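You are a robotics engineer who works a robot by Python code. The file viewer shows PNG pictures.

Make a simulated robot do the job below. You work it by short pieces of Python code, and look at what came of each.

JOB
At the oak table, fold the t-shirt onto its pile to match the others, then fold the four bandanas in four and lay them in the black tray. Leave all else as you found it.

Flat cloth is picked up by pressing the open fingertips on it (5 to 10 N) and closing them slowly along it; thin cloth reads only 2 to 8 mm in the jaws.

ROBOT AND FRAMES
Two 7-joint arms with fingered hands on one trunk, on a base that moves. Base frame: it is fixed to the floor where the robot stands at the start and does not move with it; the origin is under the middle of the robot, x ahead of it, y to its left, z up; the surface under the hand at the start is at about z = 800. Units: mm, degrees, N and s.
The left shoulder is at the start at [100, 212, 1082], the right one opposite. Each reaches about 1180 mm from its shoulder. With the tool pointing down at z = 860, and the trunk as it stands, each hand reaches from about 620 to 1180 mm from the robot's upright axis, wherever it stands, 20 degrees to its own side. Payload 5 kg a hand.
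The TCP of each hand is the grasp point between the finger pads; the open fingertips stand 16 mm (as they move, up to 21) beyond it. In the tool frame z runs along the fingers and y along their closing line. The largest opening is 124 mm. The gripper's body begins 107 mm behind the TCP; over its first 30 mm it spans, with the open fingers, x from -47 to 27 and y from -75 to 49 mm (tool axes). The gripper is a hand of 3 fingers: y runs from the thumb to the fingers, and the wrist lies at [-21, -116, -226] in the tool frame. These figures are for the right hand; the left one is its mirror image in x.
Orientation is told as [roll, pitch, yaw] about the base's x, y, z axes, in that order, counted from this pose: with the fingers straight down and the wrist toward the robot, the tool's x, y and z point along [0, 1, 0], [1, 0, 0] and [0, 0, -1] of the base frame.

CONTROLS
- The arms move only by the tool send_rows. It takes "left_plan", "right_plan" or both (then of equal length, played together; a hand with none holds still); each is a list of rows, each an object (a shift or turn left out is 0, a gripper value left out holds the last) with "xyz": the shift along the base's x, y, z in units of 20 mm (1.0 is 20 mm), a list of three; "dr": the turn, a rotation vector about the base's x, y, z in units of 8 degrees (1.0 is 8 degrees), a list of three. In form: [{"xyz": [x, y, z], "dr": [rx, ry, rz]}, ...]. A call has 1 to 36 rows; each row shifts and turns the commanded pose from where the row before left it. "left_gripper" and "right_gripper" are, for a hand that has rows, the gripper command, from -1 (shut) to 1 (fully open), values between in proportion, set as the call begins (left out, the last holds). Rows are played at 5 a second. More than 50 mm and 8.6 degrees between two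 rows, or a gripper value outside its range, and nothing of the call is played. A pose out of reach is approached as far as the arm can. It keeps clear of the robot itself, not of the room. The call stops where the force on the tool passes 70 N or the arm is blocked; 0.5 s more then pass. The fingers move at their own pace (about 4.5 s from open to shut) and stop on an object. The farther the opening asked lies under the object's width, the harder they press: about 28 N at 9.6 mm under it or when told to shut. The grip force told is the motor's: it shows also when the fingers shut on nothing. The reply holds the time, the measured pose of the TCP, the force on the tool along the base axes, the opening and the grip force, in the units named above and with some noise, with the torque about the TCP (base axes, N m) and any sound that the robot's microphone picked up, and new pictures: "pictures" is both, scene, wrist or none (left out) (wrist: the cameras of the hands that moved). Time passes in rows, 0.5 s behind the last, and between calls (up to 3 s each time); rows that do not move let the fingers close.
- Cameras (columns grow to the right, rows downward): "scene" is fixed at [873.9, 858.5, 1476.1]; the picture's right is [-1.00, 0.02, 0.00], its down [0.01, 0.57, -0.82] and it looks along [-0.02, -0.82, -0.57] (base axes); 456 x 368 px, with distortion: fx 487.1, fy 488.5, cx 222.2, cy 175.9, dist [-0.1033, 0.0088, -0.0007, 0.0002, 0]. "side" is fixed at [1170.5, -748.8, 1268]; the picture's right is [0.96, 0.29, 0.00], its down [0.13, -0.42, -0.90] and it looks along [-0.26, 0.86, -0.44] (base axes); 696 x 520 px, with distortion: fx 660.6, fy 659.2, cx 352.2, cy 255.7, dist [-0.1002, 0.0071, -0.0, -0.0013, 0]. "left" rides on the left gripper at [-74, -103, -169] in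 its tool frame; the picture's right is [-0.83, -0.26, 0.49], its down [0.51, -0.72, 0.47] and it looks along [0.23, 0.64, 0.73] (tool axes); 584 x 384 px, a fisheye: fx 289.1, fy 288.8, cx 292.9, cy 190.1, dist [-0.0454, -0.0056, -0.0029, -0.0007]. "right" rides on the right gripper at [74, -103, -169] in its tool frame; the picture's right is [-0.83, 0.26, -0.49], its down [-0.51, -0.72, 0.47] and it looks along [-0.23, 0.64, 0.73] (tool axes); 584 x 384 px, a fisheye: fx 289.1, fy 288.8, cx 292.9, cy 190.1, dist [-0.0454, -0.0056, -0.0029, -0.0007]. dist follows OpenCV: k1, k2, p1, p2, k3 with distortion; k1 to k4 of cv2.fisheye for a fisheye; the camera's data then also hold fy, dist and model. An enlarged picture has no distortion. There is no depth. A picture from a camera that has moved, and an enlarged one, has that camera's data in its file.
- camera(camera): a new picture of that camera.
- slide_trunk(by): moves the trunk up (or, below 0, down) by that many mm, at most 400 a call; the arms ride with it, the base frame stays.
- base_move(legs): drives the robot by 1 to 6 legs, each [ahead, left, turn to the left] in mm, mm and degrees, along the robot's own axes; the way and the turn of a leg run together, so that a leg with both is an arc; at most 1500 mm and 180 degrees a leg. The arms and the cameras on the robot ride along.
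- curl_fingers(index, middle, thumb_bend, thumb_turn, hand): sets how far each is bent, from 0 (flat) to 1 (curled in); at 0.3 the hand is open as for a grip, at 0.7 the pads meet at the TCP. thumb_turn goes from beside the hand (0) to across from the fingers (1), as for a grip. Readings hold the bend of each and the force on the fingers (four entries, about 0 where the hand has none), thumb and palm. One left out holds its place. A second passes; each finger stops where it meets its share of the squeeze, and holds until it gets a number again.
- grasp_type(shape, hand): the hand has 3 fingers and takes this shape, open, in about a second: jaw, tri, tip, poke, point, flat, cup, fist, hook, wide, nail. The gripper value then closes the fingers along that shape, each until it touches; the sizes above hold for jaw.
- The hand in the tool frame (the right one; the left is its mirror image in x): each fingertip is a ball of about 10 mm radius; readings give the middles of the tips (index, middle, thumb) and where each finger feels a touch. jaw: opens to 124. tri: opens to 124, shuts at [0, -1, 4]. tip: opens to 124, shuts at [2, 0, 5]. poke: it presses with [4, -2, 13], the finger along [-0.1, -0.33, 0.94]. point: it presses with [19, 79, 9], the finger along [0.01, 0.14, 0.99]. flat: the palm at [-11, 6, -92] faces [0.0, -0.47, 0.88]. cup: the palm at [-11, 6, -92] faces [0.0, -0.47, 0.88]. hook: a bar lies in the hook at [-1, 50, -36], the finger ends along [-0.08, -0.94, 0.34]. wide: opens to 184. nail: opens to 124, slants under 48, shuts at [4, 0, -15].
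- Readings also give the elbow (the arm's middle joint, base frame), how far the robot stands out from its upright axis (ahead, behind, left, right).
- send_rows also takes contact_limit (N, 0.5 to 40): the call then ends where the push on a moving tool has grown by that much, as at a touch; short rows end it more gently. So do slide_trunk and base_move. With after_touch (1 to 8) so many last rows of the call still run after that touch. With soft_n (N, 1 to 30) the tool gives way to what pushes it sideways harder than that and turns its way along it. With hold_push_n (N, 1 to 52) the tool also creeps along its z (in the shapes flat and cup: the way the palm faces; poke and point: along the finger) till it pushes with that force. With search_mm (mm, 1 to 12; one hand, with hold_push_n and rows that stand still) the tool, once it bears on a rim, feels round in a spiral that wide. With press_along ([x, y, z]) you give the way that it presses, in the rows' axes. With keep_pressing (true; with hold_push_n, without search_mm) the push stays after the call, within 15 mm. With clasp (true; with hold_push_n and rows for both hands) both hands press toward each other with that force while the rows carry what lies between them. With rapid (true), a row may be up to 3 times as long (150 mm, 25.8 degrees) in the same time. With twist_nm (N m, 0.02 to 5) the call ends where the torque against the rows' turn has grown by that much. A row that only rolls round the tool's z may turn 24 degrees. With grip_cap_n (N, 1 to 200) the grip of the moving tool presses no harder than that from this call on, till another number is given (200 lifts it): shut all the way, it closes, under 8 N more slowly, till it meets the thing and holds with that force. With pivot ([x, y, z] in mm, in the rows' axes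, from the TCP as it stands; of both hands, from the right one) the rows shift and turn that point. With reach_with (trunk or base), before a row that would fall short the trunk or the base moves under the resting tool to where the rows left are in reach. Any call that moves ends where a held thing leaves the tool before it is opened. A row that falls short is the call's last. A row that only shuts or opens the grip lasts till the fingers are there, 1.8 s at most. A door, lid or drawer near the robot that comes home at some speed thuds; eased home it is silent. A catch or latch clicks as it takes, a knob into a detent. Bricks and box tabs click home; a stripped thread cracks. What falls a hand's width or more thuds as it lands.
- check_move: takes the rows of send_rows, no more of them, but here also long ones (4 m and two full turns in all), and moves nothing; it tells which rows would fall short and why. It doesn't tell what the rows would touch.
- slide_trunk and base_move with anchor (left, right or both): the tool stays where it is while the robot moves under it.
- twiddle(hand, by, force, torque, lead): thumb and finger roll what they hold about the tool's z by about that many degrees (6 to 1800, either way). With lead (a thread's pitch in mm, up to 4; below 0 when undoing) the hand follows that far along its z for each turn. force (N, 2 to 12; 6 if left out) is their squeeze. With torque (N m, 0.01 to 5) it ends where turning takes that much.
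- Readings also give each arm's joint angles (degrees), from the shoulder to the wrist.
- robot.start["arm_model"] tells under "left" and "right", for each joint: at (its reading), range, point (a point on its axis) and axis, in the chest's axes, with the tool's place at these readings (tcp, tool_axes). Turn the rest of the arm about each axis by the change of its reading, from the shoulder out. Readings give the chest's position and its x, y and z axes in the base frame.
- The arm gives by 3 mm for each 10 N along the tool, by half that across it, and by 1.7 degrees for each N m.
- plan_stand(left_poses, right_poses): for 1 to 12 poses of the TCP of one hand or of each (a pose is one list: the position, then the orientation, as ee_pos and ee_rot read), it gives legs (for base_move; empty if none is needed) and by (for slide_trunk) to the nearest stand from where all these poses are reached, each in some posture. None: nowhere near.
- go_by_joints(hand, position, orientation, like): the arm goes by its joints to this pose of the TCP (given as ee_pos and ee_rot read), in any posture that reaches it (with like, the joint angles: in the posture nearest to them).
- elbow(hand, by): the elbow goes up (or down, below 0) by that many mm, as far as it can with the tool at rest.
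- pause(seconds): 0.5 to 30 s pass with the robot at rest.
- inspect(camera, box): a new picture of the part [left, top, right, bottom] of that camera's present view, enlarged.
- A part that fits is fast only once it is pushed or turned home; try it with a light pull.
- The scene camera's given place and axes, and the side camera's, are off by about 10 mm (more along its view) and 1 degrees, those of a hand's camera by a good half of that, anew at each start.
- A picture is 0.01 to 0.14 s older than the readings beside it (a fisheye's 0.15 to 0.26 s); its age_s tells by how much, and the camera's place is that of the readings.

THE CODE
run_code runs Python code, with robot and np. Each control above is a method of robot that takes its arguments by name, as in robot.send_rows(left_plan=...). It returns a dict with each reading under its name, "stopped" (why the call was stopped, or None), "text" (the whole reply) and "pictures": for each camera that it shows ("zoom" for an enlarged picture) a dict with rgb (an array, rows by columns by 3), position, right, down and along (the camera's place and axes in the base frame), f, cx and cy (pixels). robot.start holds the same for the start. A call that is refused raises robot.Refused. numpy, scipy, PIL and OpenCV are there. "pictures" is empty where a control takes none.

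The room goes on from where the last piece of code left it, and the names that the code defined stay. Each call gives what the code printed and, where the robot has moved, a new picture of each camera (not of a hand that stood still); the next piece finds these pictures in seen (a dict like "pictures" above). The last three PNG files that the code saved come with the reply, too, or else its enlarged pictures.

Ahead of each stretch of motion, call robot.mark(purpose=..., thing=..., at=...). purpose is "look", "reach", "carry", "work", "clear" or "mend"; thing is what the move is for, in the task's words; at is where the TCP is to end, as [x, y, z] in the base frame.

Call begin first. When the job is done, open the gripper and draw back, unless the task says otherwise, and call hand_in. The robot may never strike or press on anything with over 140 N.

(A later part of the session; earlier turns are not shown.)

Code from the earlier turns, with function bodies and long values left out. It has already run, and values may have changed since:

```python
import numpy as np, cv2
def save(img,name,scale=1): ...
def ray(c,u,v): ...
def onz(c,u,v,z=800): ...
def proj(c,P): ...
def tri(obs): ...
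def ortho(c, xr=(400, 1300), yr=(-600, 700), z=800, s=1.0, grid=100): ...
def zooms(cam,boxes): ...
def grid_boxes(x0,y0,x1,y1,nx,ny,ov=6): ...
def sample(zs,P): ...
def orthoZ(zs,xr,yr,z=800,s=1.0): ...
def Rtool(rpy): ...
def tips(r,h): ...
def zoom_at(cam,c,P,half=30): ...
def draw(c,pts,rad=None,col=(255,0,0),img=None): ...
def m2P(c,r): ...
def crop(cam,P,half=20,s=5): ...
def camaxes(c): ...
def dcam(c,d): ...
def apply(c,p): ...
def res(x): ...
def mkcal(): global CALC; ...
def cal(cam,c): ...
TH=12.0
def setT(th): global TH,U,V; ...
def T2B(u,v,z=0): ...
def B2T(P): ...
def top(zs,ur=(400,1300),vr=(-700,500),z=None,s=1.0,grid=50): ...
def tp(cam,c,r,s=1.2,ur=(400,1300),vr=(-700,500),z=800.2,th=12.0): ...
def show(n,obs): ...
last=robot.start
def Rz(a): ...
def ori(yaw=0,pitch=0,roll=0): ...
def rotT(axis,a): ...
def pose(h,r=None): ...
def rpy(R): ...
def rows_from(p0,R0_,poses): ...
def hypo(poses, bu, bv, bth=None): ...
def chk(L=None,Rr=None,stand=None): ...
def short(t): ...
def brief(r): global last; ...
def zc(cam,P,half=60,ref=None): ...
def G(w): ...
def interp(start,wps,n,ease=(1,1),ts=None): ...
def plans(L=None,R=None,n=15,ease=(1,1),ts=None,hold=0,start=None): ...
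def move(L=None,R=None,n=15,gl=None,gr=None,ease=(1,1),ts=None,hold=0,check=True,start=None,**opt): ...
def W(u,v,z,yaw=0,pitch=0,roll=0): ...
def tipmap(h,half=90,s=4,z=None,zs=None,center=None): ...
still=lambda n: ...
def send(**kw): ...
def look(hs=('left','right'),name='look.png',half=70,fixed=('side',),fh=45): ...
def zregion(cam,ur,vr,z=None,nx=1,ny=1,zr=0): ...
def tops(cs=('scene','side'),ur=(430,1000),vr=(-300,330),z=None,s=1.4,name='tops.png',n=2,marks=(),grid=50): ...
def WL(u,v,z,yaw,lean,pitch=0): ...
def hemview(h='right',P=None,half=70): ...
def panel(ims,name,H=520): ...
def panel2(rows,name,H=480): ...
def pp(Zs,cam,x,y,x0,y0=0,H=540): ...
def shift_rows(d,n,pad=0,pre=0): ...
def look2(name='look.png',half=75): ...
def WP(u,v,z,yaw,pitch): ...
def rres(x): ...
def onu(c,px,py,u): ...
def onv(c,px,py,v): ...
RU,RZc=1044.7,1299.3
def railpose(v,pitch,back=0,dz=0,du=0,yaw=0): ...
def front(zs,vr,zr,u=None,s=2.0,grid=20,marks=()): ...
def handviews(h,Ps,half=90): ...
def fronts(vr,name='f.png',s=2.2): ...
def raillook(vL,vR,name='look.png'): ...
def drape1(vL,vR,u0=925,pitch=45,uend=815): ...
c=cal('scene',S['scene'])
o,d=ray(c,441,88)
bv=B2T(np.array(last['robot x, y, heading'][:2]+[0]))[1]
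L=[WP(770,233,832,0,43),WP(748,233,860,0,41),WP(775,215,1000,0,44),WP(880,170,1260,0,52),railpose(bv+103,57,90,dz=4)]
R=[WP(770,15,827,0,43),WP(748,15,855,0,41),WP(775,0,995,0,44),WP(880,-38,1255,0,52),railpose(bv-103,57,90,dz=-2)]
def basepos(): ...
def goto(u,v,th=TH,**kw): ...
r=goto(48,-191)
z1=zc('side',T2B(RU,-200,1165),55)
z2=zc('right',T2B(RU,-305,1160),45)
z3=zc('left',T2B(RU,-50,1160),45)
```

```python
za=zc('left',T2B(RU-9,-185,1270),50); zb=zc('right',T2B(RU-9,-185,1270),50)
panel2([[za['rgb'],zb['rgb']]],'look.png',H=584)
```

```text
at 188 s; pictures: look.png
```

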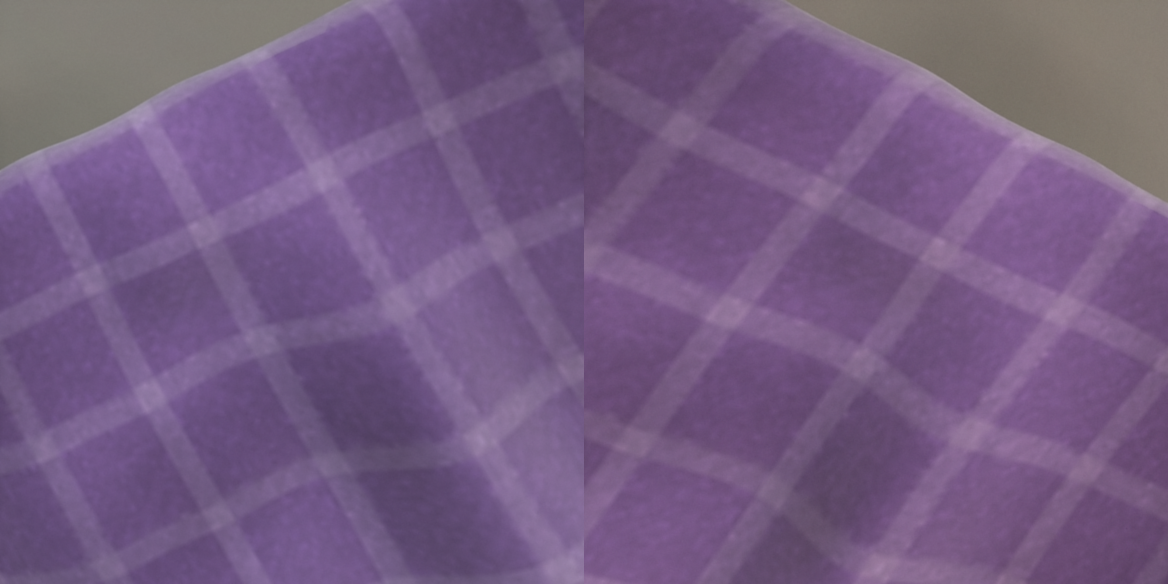

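View /workdir/runs/start0/look.png

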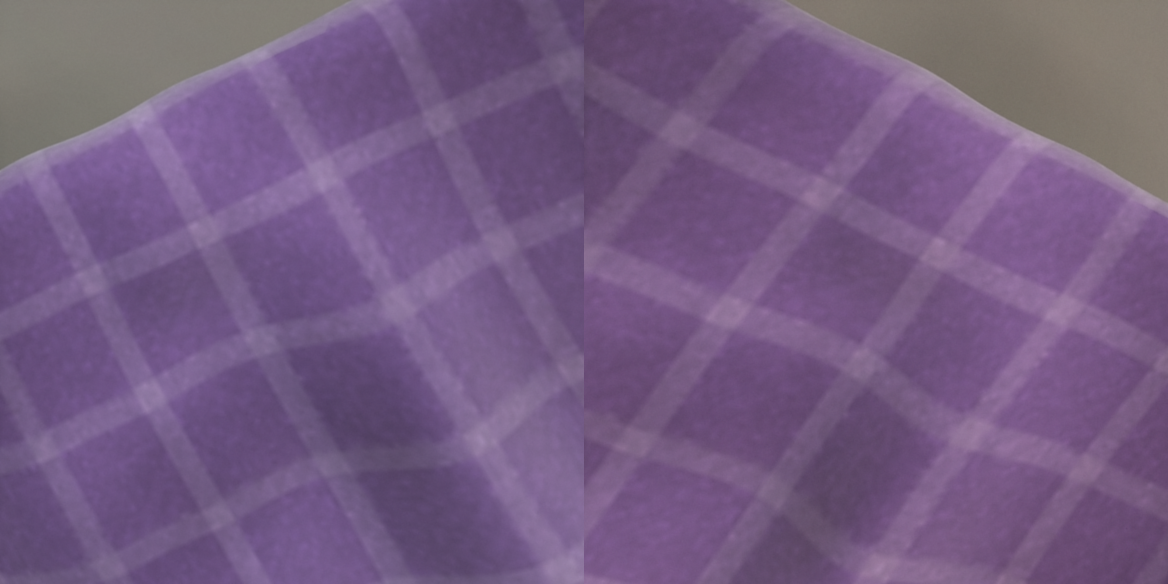

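```python
for a,b in [((91,279),(820,194)),((204,232),(937,251)),((324,175),(1058,312)),((143,118),(1022,143)),((36,166),(912,85))]:
    show('x',[(za,*a),(zb,b[0]-584,b[1])])
# where the hand cameras see things whose places I know from the fixed cameras
o=[]
for h in ('left','right'):
    c=cal(h,robot.camera(camera=h)['pictures'][h]); print(h,B2T(c['position']), proj(c,[T2B(985,-80,849),T2B(RU,297,1300),T2B(RU,-672,1300)]))
```

```text
x [1057.4 -155.1 1271.8] [2.7 2.7]
x [1051.4 -183.9 1273.3] [2.4 2.4]
x [1054.  -214.3 1272.6] [2.8 2.8]
x [1056.2 -186.4 1302.8] [2.6 2.6]
x [1061.2 -157.9 1302.3] [2.9 2.9]
left [ 770.76982569 -150.50586362 1362.40637742] [[   444.37808295    486.50749555]
 [   135.33221437    353.02603661]
 [-10000.         -10000.        ]]
right [ 764.8196022  -210.55909497 1352.05325351] [[-10000.         -10000.        ]
 [   -17.44964053     61.24442738]
 [   455.24605275    353.12439949]]
at 188 s; pictures: none, as the robot has not moved
```

```python
vL,vR=-77,-289
tL=railpose(vL,53,2,dz=3); tR=railpose(vR,53,2,dz=-3)
robot.mark(purpose='reach',thing='purple bandana',at=[float(a) for a in tL[0]])
r=move(L=[tL],R=[tR],n=10)
def raillook(name='look.png'):
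    ims=[zc(h,pose(h)[0],70)['rgb'] for h in ('left','right')]
    ims2=[zc('right',pose('left')[0],45)['rgb'],zc('left',pose('right')[0],45)['rgb']]
    panel2([ims+ims2],name,H=450)
raillook()
```

```text
>> ["left joints allow a turn about the tool's z of: [200.0, -90.0]", "right joints allow a turn about the tool's z of: [130.0, -200.0]"]
t=190.6 stopped=None base=[92.4, -172.3, 13.4] chest=[170.8, -152.0, 1097.0]
 left: T=[1039.6, -78.6, 1306.7] rpyT=[-0.1, -52.9, 0.3] F=[-1.6, -0.4, 0.1] w=38.8 grip=0.1 ff=[0.1, 0.0, 0.1, 0.1, 0.0, 0.1] elbowT=[566.0, 255.0, 1132.0] q=[130.3, 31.9, -62.7, 90.3, 20.0, -64.2, 57.0]
    tips=[[-8.4, 29.6, 4.2], [16.0, 28.9, 5.2], [0.3, -29.8, 3.8]] tipsT=[[1060.8, -86.9, 1327.8], [1061.1, -62.5, 1326.6], [1024.7, -78.4, 1280.6]]
 right: T=[1039.3, -290.4, 1300.3] rpyT=[0.2, -52.8, -0.0] F=[0.2, -0.4, 0.0] w=36.0 grip=0.1 ff=[0.0, 0.0, 0.0, 0.1, 0.1, 0.0] elbowT=[566.0, -632.0, 1134.0] q=[130.7, 33.6, -64.2, 91.3, 20.3, -64.0, 58.5]
    tips=[[8.5, 28.0, 4.7], [-16.3, 27.9, 4.4], [-0.3, -30.0, 3.6]] tipsT=[[1060.0, -281.8, 1319.8], [1059.7, -306.6, 1319.8], [1024.0, -290.6, 1274.2]]
at 191 s; pictures: scene, right, left, side, look.png
```

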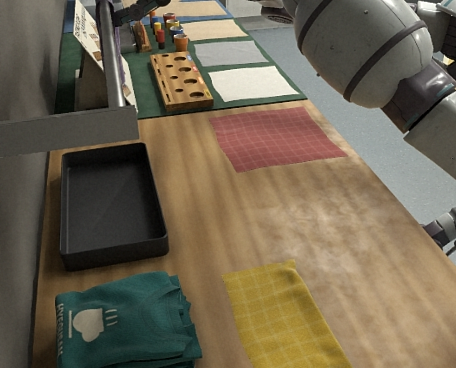

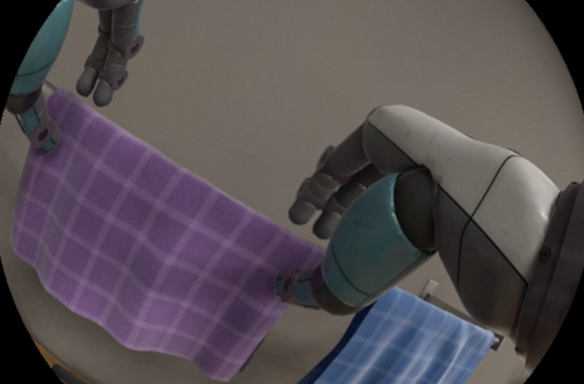

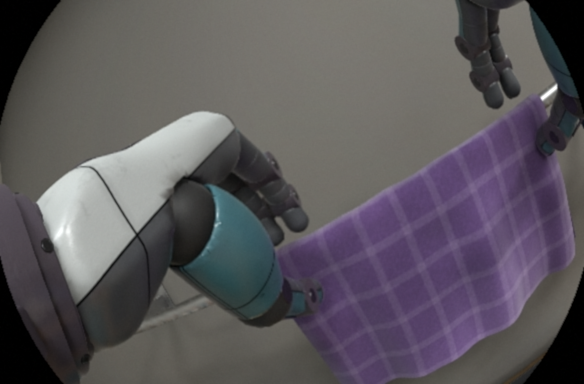

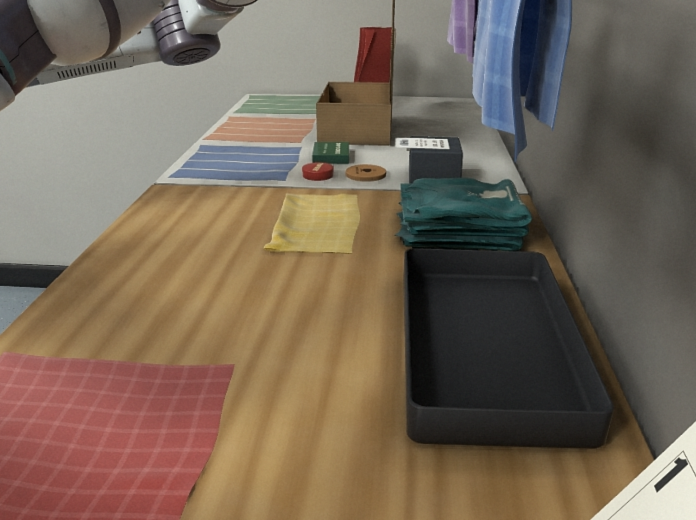

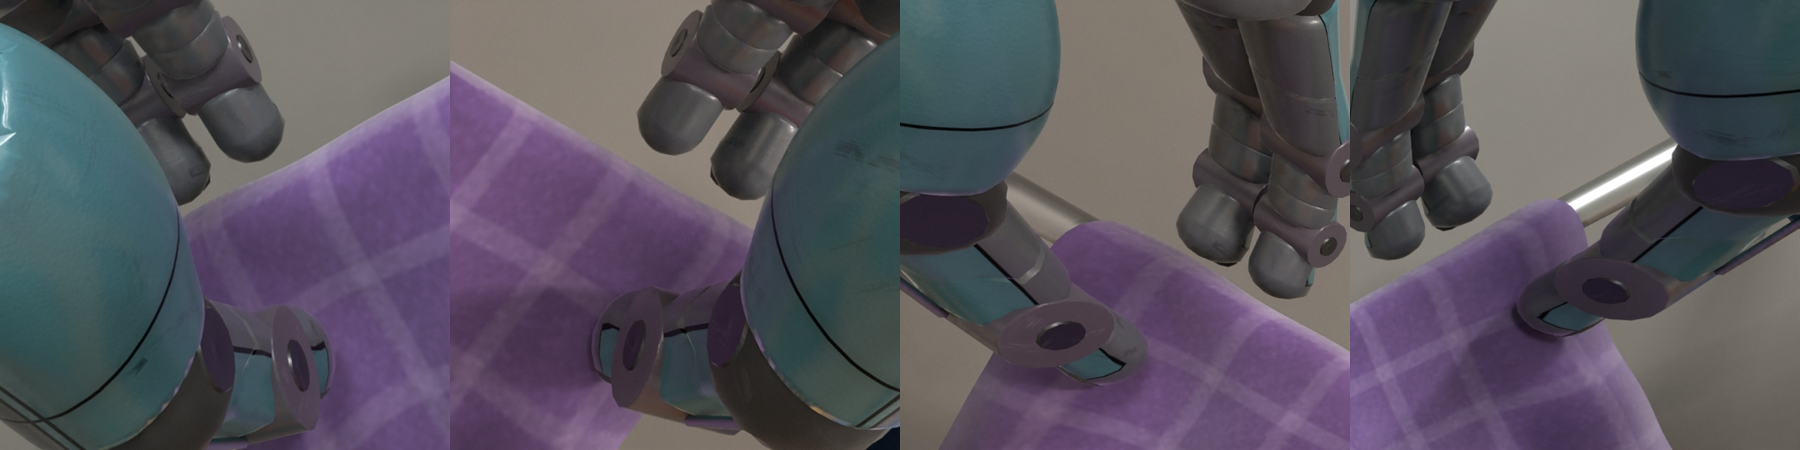

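```python
r=move(L=[railpose(vL,53,2,dz=5.5)],R=[railpose(vR,53,2,dz=-2)],n=3,hold=3,gl=0,gr=0,grip_cap_n=8)
tL=railpose(vL,53,26,dz=5.5); tR=railpose(vR,53,26,dz=-2)
ok=all(3<r[h+'_gripper_width']<14 for h in ('left','right'))
print(ok)
if ok:
    robot.mark(purpose='work',thing='purple bandana',at=[float(a) for a in tL[0]])
    r=move(L=[tL],R=[tR],n=12,ease=(0,0),gl=0,gr=0,grip_cap_n=14)
raillook()
```

```text
>> ["left joints allow a turn about the tool's z of: [200.0, -140.0]", "right joints allow a turn about the tool's z of: [90.0, -200.0]"]
t=192.3 stopped=None base=[92.4, -172.3, 13.4] chest=[170.0, -152.2, 1097.0]
 left: T=[1038.1, -76.9, 1310.1] rpyT=[-0.0, -53.0, -0.3] F=[-1.6, -0.2, 3.8] w=8.4 grip=1.0 ff=[0.0, 0.0, 0.1, 0.0, 0.1, 0.0] elbowT=[565.0, 257.0, 1132.0] q=[130.3, 32.2, -62.4, 90.3, 20.6, -63.6, 56.5]
    tips=[[-8.2, 15.1, 5.4], [15.8, 15.9, 6.3], [0.0, -19.8, 4.8]] tipsT=[[1051.5, -85.2, 1318.9], [1052.8, -61.2, 1319.0], [1030.0, -76.9, 1291.4]]
 right: T=[1038.7, -289.2, 1303.2] rpyT=[-0.0, -53.5, -0.3] F=[-0.2, -0.3, 3.0] w=9.3 grip=7.7 ff=[0.0, 0.0, 0.1, 0.1, 0.0, 0.0] elbowT=[568.0, -630.0, 1134.0] q=[130.7, 33.3, -64.3, 91.3, 19.2, -64.4, 58.8]
    tips=[[8.5, 12.5, 5.0], [-14.4, 14.1, 4.8], [-0.3, -18.2, 3.9]] tipsT=[[1050.2, -280.7, 1310.3], [1050.8, -303.6, 1311.7], [1031.0, -289.4, 1286.2]]
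True
>> ["left joints allow a turn about the tool's z of: [200.0, -130.0]", "right joints allow a turn about the tool's z of: [80.0, -200.0]"]
t=195.4 stopped=None base=[92.4, -172.3, 13.4] chest=[170.8, -152.0, 1097.0]
 left: T=[1022.7, -76.3, 1321.8] rpyT=[-0.1, -52.9, 0.3] F=[-1.1, -0.4, -0.4] w=1.6 grip=14.1 ff=[0.0, 0.0, 0.0, 0.1, 0.0, 0.0] elbowT=[562.0, 260.0, 1137.0] q=[131.0, 32.6, -61.7, 92.2, 21.2, -66.2, 56.2]
    tips=[[-7.8, 9.4, 5.0], [15.2, 8.1, 3.3], [-1.2, -10.6, 2.7]] tipsT=[[1032.4, -84.1, 1326.3], [1030.1, -61.1, 1326.3], [1018.4, -77.6, 1311.7]]
 right: T=[1021.5, -288.8, 1313.4] rpyT=[-0.5, -52.9, 0.5] F=[0.4, -0.6, -0.3] w=0.3 grip=13.8 ff=[0.0, 0.0, 0.0, 0.0, 0.0, 0.0] elbowT=[563.0, -637.0, 1142.0] q=[132.0, 34.1, -64.2, 93.3, 21.4, -66.1, 58.1]
    tips=[[8.2, 7.5, 4.8], [-16.1, 7.3, 3.3], [-1.4, -9.3, 3.1]] tipsT=[[1029.8, -280.6, 1316.4], [1028.6, -304.9, 1317.3], [1018.4, -290.3, 1304.1]]
at 196 s; pictures: scene, right, left, side, look.png
```

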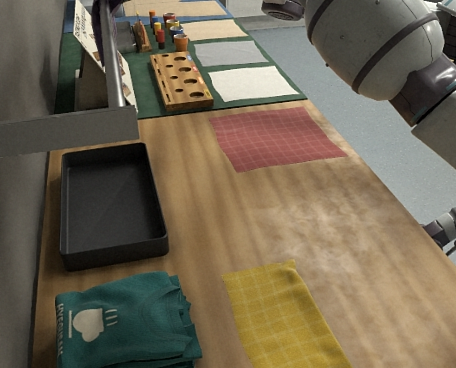

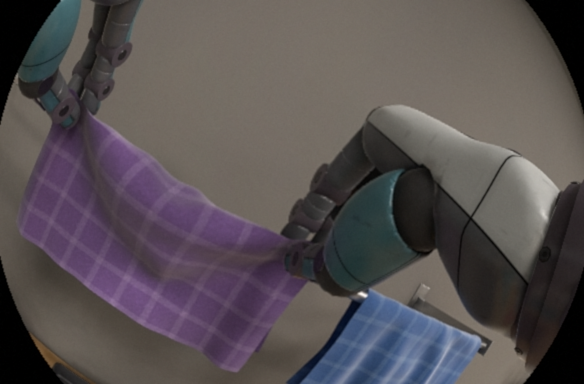

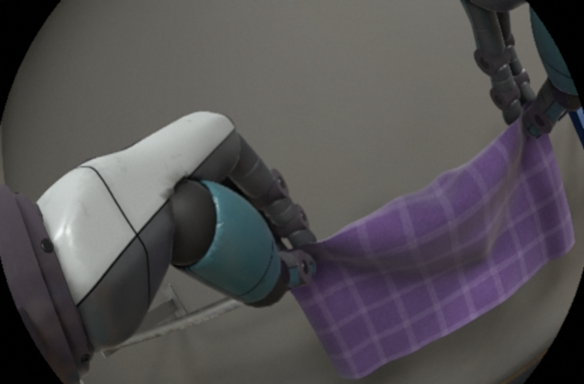

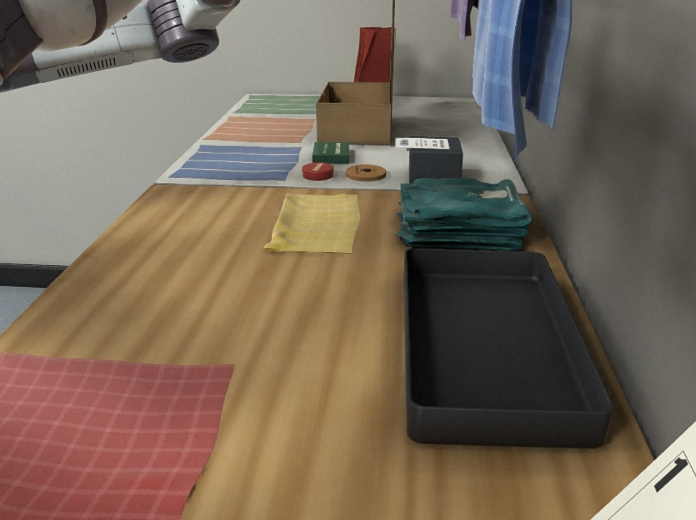

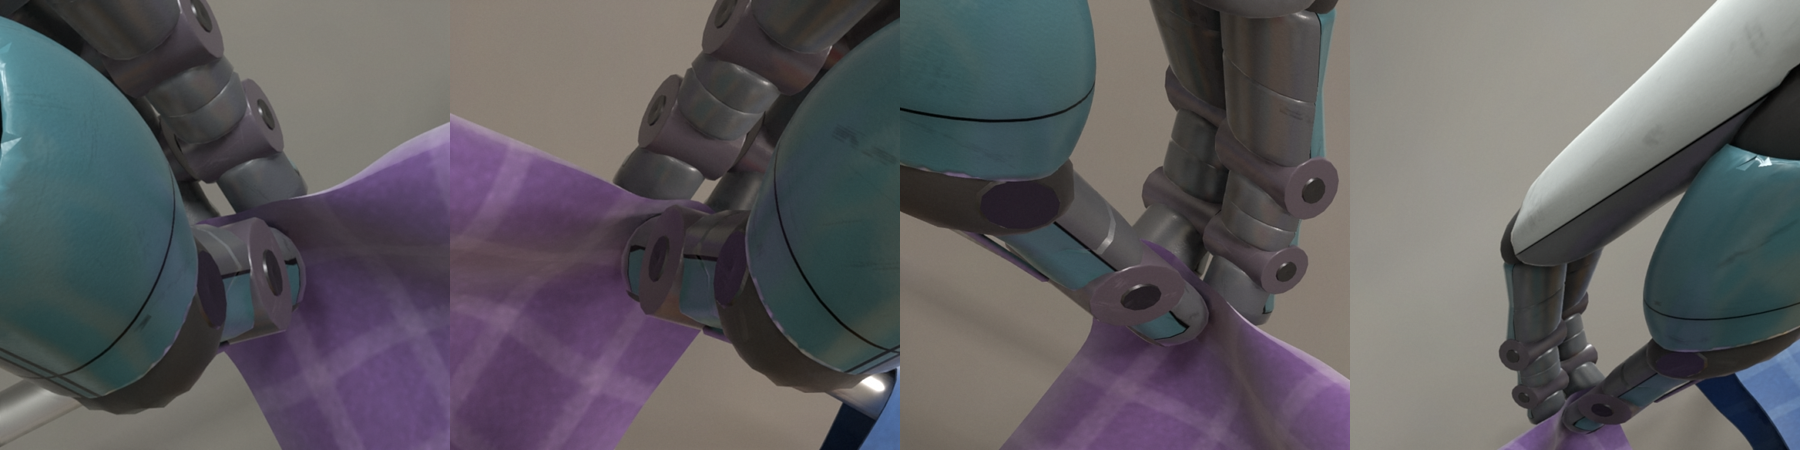

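```python
def pulloff(vL0,vR0,vL,vR,u0=948):
    f=lambda a,b,t:a+(b-a)*t
    pts=[(980,1334,50,0.1),(915,1325,47,0.3),(872,1275,45,0.5),(895,1130,45,0.85),(u0,1000,45,1.0)]
    L=[WP(u,f(vL0,vL,t),z+5,0,p) for u,z,p,t in pts]; R=[WP(u,f(vR0,vR,t),z,0,p) for u,z,p,t in pts]
    return L,R,[0.16,0.35,0.53,0.77,1.0]
def drape(vL,vR,u0=948,uend=778):
    pts=[(u0-16,955),(u0-58,908),((u0-58+uend)/2-5,850),(uend,824)]
    L=[WP(u,vL,z+5,0,p) for (u,z),p in zip(pts,(45,45,44,43))]; R=[WP(u,vR,z,0,p) for (u,z),p in zip(pts,(45,45,44,43))]
    return L,R,None
L,R,ts=pulloff(vL,vR,-63,-281)
robot.mark(purpose='carry',thing='purple bandana',at=[float(a) for a in L[-1][0]])
r=move(L=L,R=R,n=24,ts=ts,gl=0,gr=0,grip_cap_n=200)
m=T2B(950,-172,920)
panel2([[zc('left',m,170)['rgb'],zc('scene',m,70)['rgb'],zc('side',m,110)['rgb']]],'look.png',H=520)
```

```text
>> ["left joints allow a turn about the tool's z of: [70.0, -70.0]", "right joints allow a turn about the tool's z of: [80.0, -70.0]"]
t=201.1 stopped=None base=[92.4, -172.3, 13.4] chest=[170.5, -152.0, 1098.8]
 left: T=[947.9, -63.5, 1004.2] rpyT=[0.0, -45.0, 0.1] F=[-1.4, -0.3, -0.6] w=0.0 grip=28.2 ff=[0.1, 0.1, 0.1, 0.1, 0.0, 0.0] elbowT=[498.0, 339.0, 994.0] q=[109.4, 44.3, -70.0, 113.7, 5.9, -68.7, 73.6]
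    tips=[[-6.4, 10.2, 5.3], [14.2, 6.5, 3.6], [1.4, -8.7, 2.8]] tipsT=[[958.9, -69.9, 1007.7], [955.1, -49.3, 1006.3], [943.8, -62.1, 996.1]]
 right: T=[947.8, -280.6, 999.7] rpyT=[0.4, -44.8, -0.2] F=[0.3, -0.4, -0.1] w=0.0 grip=28.2 ff=[0.0, 0.0, 0.0, 0.0, 0.0, 0.1] elbowT=[517.0, -696.0, 1003.0] q=[111.6, 42.9, -73.2, 113.6, 5.4, -70.9, 76.3]
    tips=[[11.5, 3.8, 4.4], [-15.2, 5.9, 4.1], [-0.5, -8.6, 1.8]] tipsT=[[953.6, -269.1, 999.3], [954.9, -295.8, 1000.9], [942.9, -281.0, 992.4]]
at 201 s; pictures: scene, right, left, side, look.png
```

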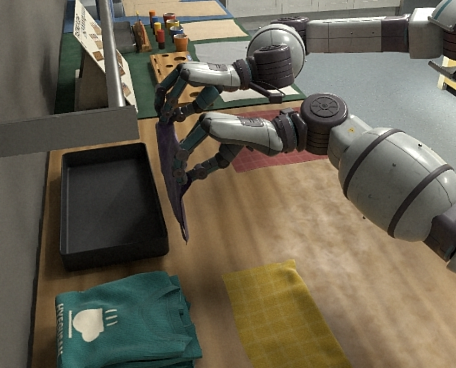

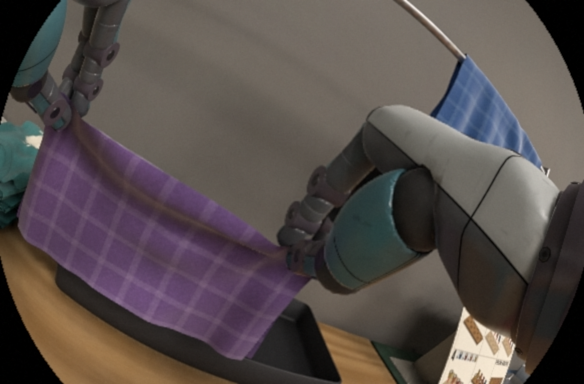

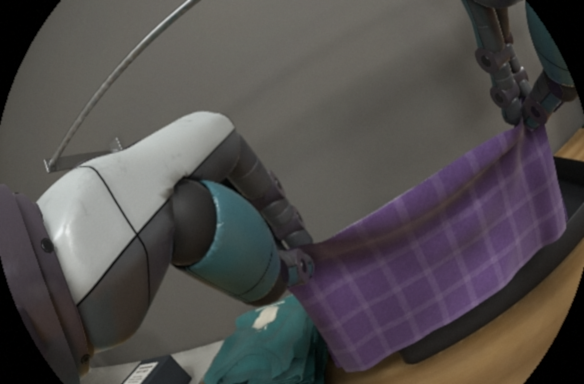

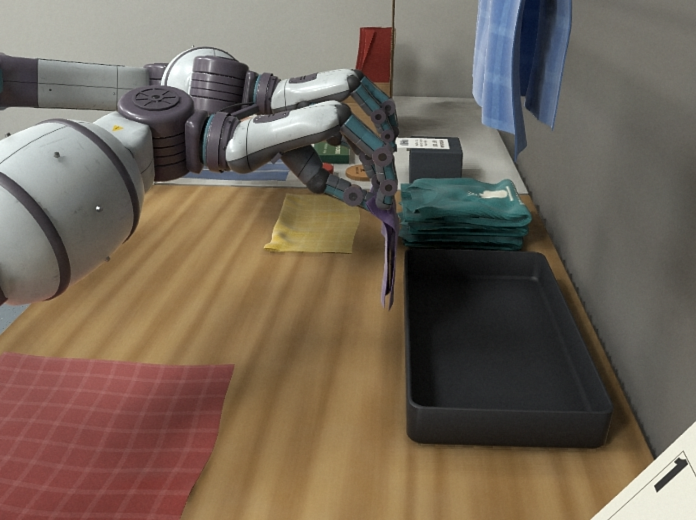

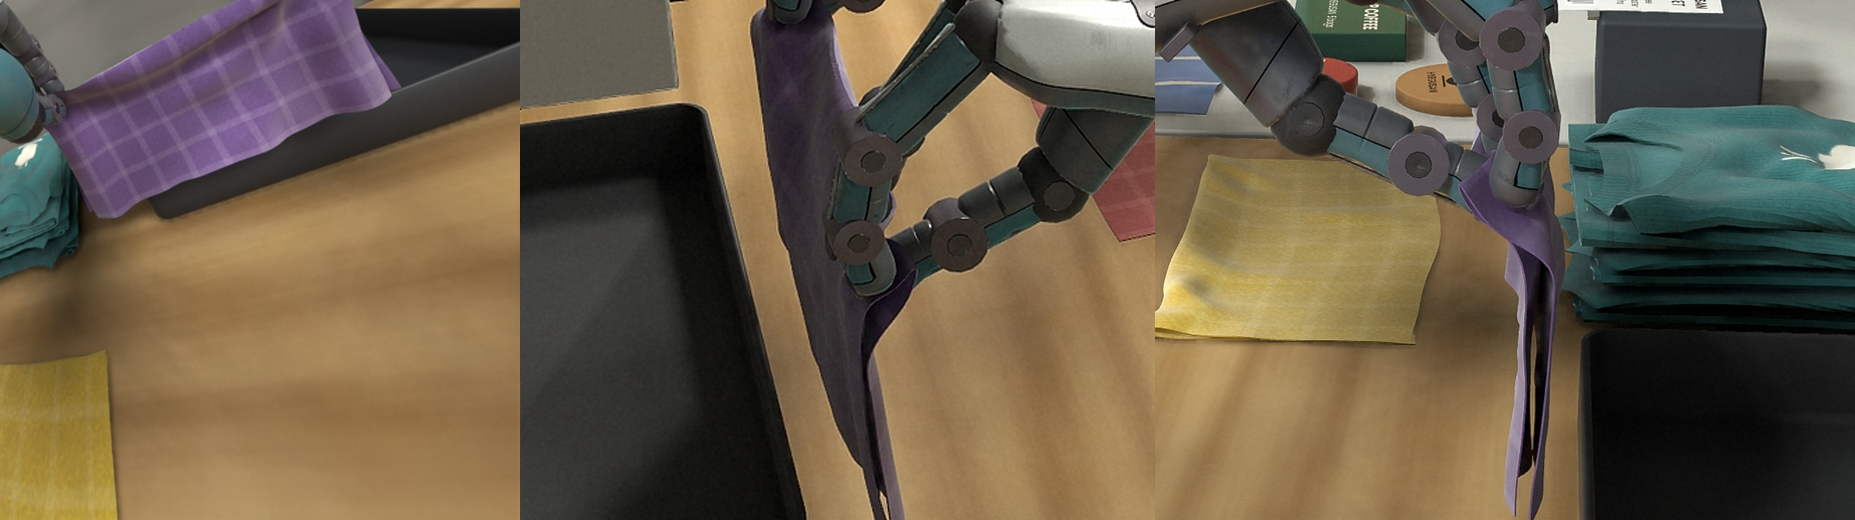

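```python
def drape(vL,vR,u0=948,uend=778,zend=824):
    pts=[(u0-6,965),(u0-26,938),(u0-66,906),((u0-66+uend)/2-4,856),(uend,zend)]
    ps=(45,45,45,44,43)
    L=[WP(u,vL,z+5,0,p) for (u,z),p in zip(pts,ps)]; R=[WP(u,vR,z,0,p) for (u,z),p in zip(pts,ps)]
    return L,R,None
L,R,ts=drape(-62,-281,uend=785)
robot.mark(purpose='work',thing='purple bandana',at=[float(a) for a in L[-1][0]])
r=move(L=L,R=R,n=18)
m=T2B(850,-172,800)
panel2([[zc('scene',m,60)['rgb'],zc('side',m,100)['rgb']]],'look.png',H=640)
```

```text
>> ["left joints allow a turn about the tool's z of: [100.0, -80.0]", "right joints allow a turn about the tool's z of: [90.0, -110.0]"]
t=205.5 stopped=None base=[92.4, -172.3, 13.4] chest=[170.7, -152.2, 1097.9]
 left: T=[785.4, -61.6, 829.7] rpyT=[-0.0, -43.3, -0.2] F=[-0.9, -0.1, 0.1] w=0.0 grip=27.7 ff=[0.0, 0.0, 0.0, 0.0, 0.0, 0.0] elbowT=[413.0, 383.0, 909.0] q=[91.3, 52.0, -77.0, 132.2, -15.0, -77.1, 84.9]
    tips=[[-6.4, 10.2, 5.3], [15.2, 5.5, 3.8], [1.4, -8.7, 2.8]] tipsT=[[796.4, -68.0, 832.8], [792.0, -46.4, 830.7], [781.0, -60.2, 821.7]]
 right: T=[785.1, -281.2, 823.6] rpyT=[-0.4, -42.9, 0.1] F=[0.1, -0.4, -0.1] w=0.0 grip=28.0 ff=[0.0, 0.0, 0.0, 0.1, 0.0, 0.0] elbowT=[446.0, -733.0, 911.0] q=[94.4, 48.9, -81.2, 131.5, -15.1, -81.6, 86.3]
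    tips=[[11.5, 3.8, 4.4], [-15.2, 5.9, 4.1], [-0.5, -8.6, 1.8]] tipsT=[[791.0, -269.7, 822.9], [792.2, -296.4, 824.7], [780.1, -281.7, 816.4]]
at 206 s; pictures: scene, right, left, side, look.png
```

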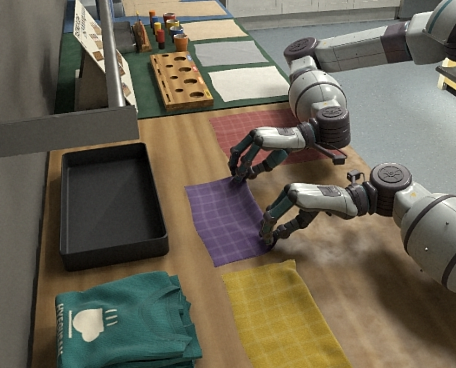

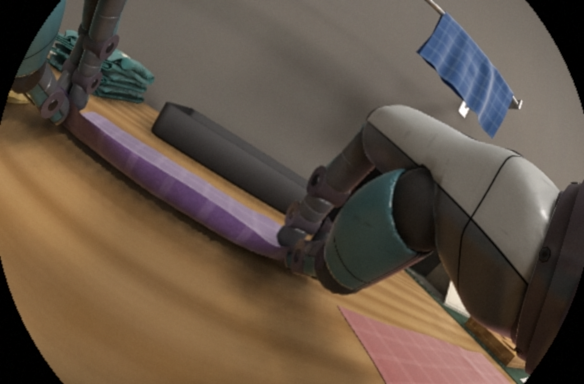

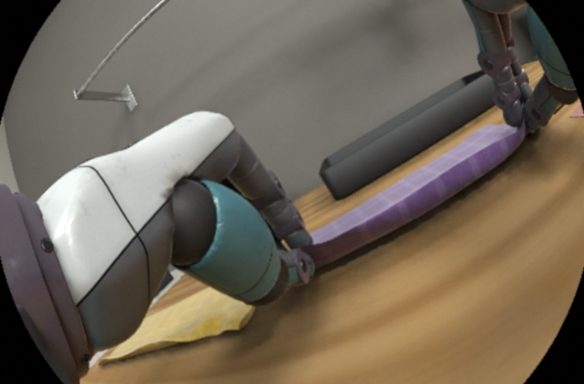

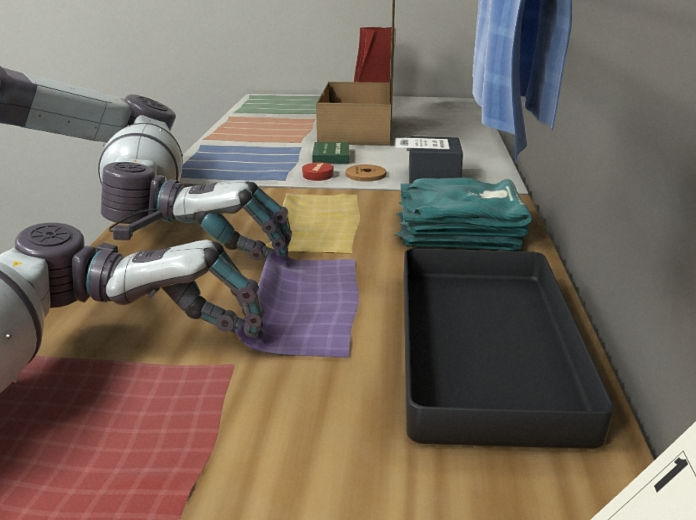

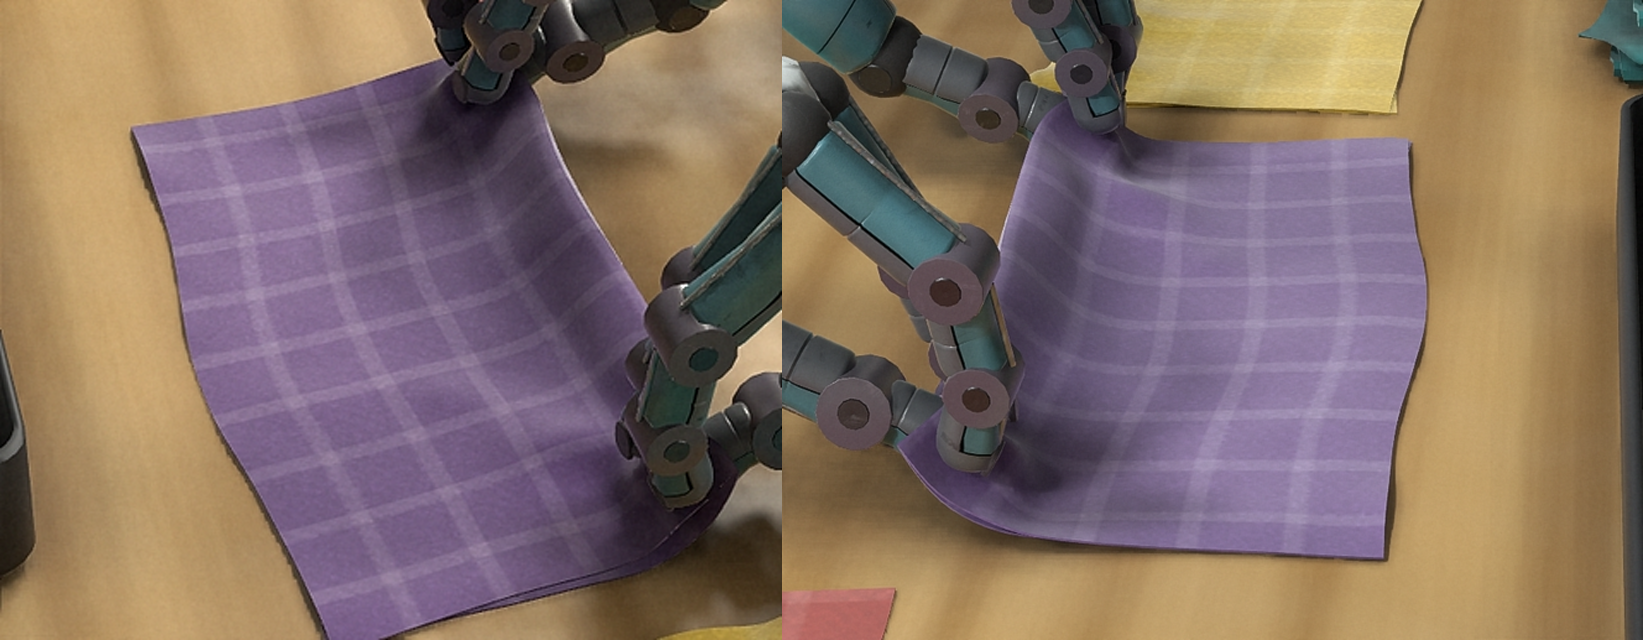

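```python
bu,bv,_=basepos()
L=[WP(785,-62,832,0,43),WP(763,-62,860,0,41),WP(790,-66,1000,0,44),WP(885,-78,1260,0,51),railpose(bv+106,55,90,dz=5)]
R=[WP(785,-281,827,0,43),WP(763,-281,855,0,41),WP(790,-284,995,0,44),WP(885,-291,1255,0,51),railpose(bv-106,55,90,dz=-2)]
robot.mark(purpose='clear',thing='purple bandana',at=[float(a) for a in L[-1][0]])
r=move(L=L,R=R,n=26,ts=[0.15,0.33,0.53,0.8,1.0],ease=(0,1),gl=37,gr=37)
if r:
    robot.mark(purpose='reach',thing='blue bandana',at=[float(a) for a in railpose(-395,55,90)[0]])
    r=goto(48,-500)
    fronts((-690,-340),s=2.2)
    for h in ('left','right'):
        c=cal(h,robot.camera(camera=h)['pictures'][h]); print(h,B2T(c['position']), proj(c,[T2B(RU,297,1300),T2B(RU,-672,1300)]))
```

```text
Traceback (most recent call last):
  File "code88", line 5, in <module>
    r=move(L=L,R=R,n=26,ts=[0.15,0.33,0.53,0.8,1.0],ease=(0,1),gl=37,gr=37)
  File "code16", line 29, in move
    kw=plans(L,R,n,ease,ts,hold,start)
  File "code16", line 25, in plans
    assert mx<=50 and mr<=8.6,(h,mx,mr)
           ^^^^^^^^^^^^^^^^^^
AssertionError: ('left', np.float64(51.2068524564459), np.float64(1.2107419208010954))
at 206 s; pictures: none, as the robot has not moved
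```

```python
r=move(L=L,R=R,n=28,ts=[0.15,0.33,0.53,0.8,1.0],ease=(0,1),gl=37,gr=37)
if r:
    robot.mark(purpose='reach',thing='blue bandana',at=[float(a) for a in railpose(-395,55,90)[0]])
    r=goto(48,-500)
    fronts((-690,-340),s=2.2)
    for h in ('left','right'):
        c=cal(h,robot.camera(camera=h)['pictures'][h]); print(h,B2T(c['position']), proj(c,[T2B(RU,297,1300),T2B(RU,-672,1300)]))
```

```text
>> ["left joints allow a turn about the tool's z of: [210.0, -70.0]", "right joints allow a turn about the tool's z of: [70.0, -210.0]"]
t=211.6 stopped=None base=[92.4, -172.3, 13.4] chest=[170.4, -152.1, 1099.1]
 left: T=[967.2, -82.1, 1358.4] rpyT=[0.1, -54.8, 0.1] F=[-1.0, 0.2, 0.3] w=37.2 grip=0.0 ff=[0.0, 0.0, 0.1, 0.1, 0.0, 0.0] elbowT=[556.0, 269.0, 1145.0] q=[131.4, 33.6, -58.1, 99.1, 21.3, -72.2, 55.3]
    tips=[[-8.3, 27.1, 4.9], [14.9, 28.1, 4.0], [0.9, -30.1, 4.8]] tipsT=[[986.8, -90.4, 1377.7], [986.6, -67.2, 1379.1], [953.8, -81.2, 1331.0]]
 right: T=[966.8, -294.5, 1352.2] rpyT=[0.5, -55.0, -0.5] F=[0.3, -0.5, 0.0] w=36.9 grip=0.0 ff=[0.0, 0.1, 0.1, 0.0, 0.0, 0.0] elbowT=[552.0, -652.0, 1148.0] q=[132.1, 36.1, -60.0, 100.3, 21.7, -71.7, 57.4]
    tips=[[9.5, 28.1, 5.2], [-15.2, 28.2, 5.4], [-0.5, -28.7, 3.6]] tipsT=[[987.2, -285.1, 1372.3], [987.3, -309.8, 1372.1], [953.2, -294.8, 1326.6]]
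t=215.3 stopped=None base=[157.6, -474.1, 13.9] chest=[237.2, -453.2, 1099.2]
 left: T=[963.6, -384.6, 1359.0] rpyT=[0.1, -54.9, 0.5] F=[-1.3, -0.1, -0.5] w=37.2 grip=0.0 ff=[0.1, 0.1, 0.0, 0.0, 0.0, 0.0] elbowT=[551.0, -37.0, 1145.0] q=[131.4, 33.6, -58.1, 99.1, 21.3, -72.2, 55.4]
    tips=[[-8.3, 27.1, 4.9], [14.9, 28.1, 4.0], [0.9, -30.1, 4.8]] tipsT=[[983.2, -392.7, 1378.3], [982.8, -369.5, 1379.7], [950.2, -383.8, 1331.6]]
 right: T=[965.7, -596.4, 1351.8] rpyT=[0.6, -55.0, -0.1] F=[0.1, -0.5, 0.0] w=36.9 grip=0.0 ff=[0.0, 0.0, 0.0, 0.1, 0.0, 0.0] elbowT=[554.0, -956.0, 1148.0] q=[132.1, 36.1, -60.0, 100.3, 21.7, -71.7, 57.4]
    tips=[[9.5, 28.1, 5.2], [-15.2, 28.2, 5.4], [-0.5, -28.7, 3.6]] tipsT=[[986.1, -586.8, 1371.9], [986.4, -611.5, 1371.7], [952.2, -596.8, 1326.2]]
base [  47.8 -497.3   13.9]
left [ 769.06193931 -458.16573814 1374.05689971] [[ 85.75348471 362.47366516]
 [552.86978738 142.88248055]]
right [ 764.03600264 -522.86619029 1362.65813227] [[-10000.         -10000.        ]
 [   314.08983184    300.34138625]]
at 215 s; pictures: scene, right, left, side, f.png
```

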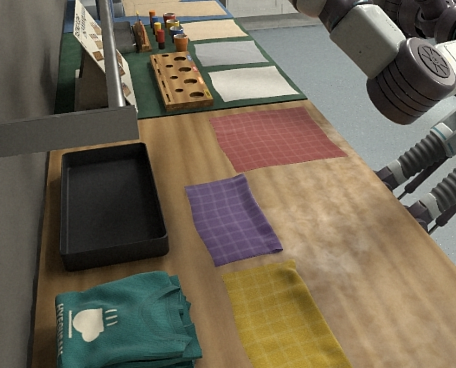

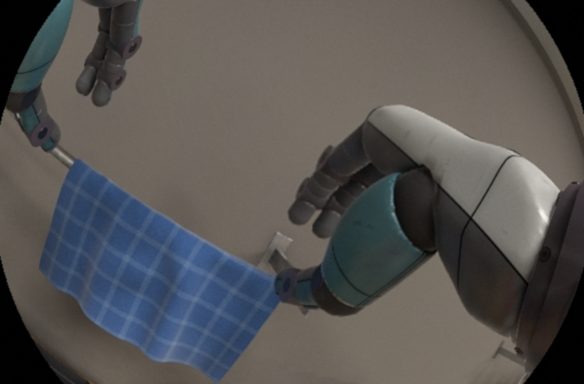

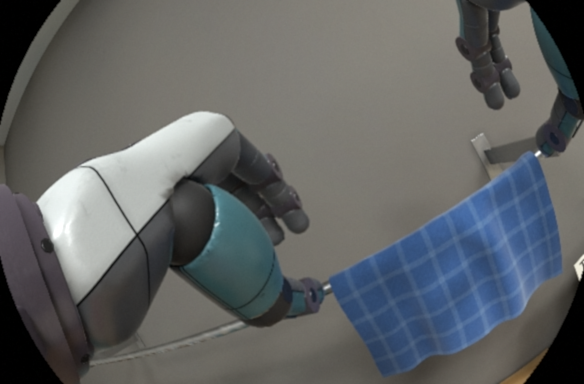

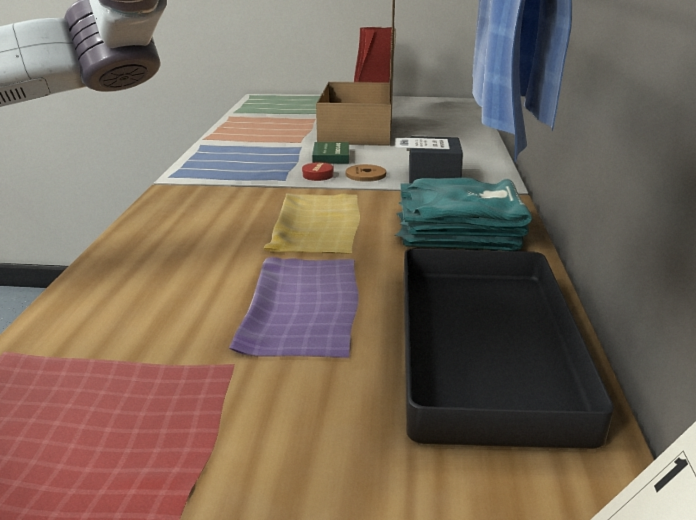

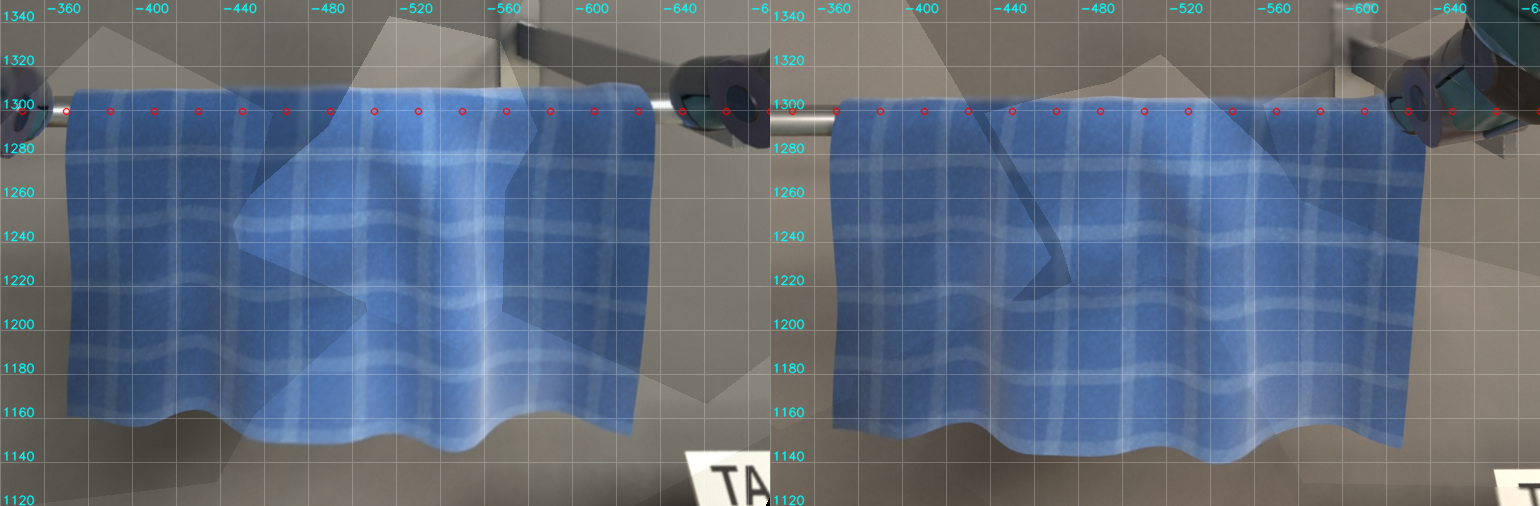

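```python
vL,vR=-399,-610; pl,pr=42,68
tL=railpose(vL,pl,2,dz=4.5); tR=railpose(vR,pr,2,dz=-1.5)
robot.mark(purpose='reach',thing='blue bandana',at=[float(a) for a in tL[0]])
r=move(L=[railpose(vL+3,pl+3,35,dz=4.5),tL],R=[railpose(vR+3,pr-3,35,dz=-1.5),tR],n=12)
raillook()
```

```text
>> ["left joints allow a turn about the tool's z of: [120.0, -120.0]", "right joints allow a turn about the tool's z of: [60.0, -60.0]"]
t=218.0 stopped=None base=[157.6, -474.1, 13.9] chest=[237.2, -452.9, 1098.7]
 left: T=[1040.0, -398.8, 1308.4] rpyT=[-0.1, -42.1, 0.1] F=[-1.1, 0.1, 0.2] w=37.2 grip=0.1 ff=[0.1, 0.0, 0.1, 0.1, 0.0, 0.1] elbowT=[576.0, -88.0, 1152.0] q=[132.2, 26.8, -59.3, 83.2, 30.4, -70.6, 48.2]
    tips=[[-8.3, 27.1, 4.9], [14.9, 28.1, 4.0], [0.9, -30.1, 4.8]] tipsT=[[1063.4, -407.1, 1322.9], [1063.5, -383.9, 1324.3], [1020.9, -398.0, 1284.7]]
 right: T=[1039.0, -609.9, 1300.3] rpyT=[-0.2, -67.8, 0.2] F=[0.4, -0.6, 0.0] w=36.9 grip=0.0 ff=[0.0, 0.0, 0.0, 0.0, 0.1, 0.0] elbowT=[559.0, -955.0, 1079.0] q=[122.5, 36.1, -61.2, 96.1, -0.9, -57.0, 67.3]
    tips=[[9.5, 28.1, 5.2], [-15.2, 28.2, 5.4], [-0.5, -28.7, 3.6]] tipsT=[[1054.4, -600.4, 1324.3], [1054.6, -625.1, 1324.4], [1031.4, -610.5, 1272.4]]
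at 218 s; pictures: scene, right, left, side, look.png
```

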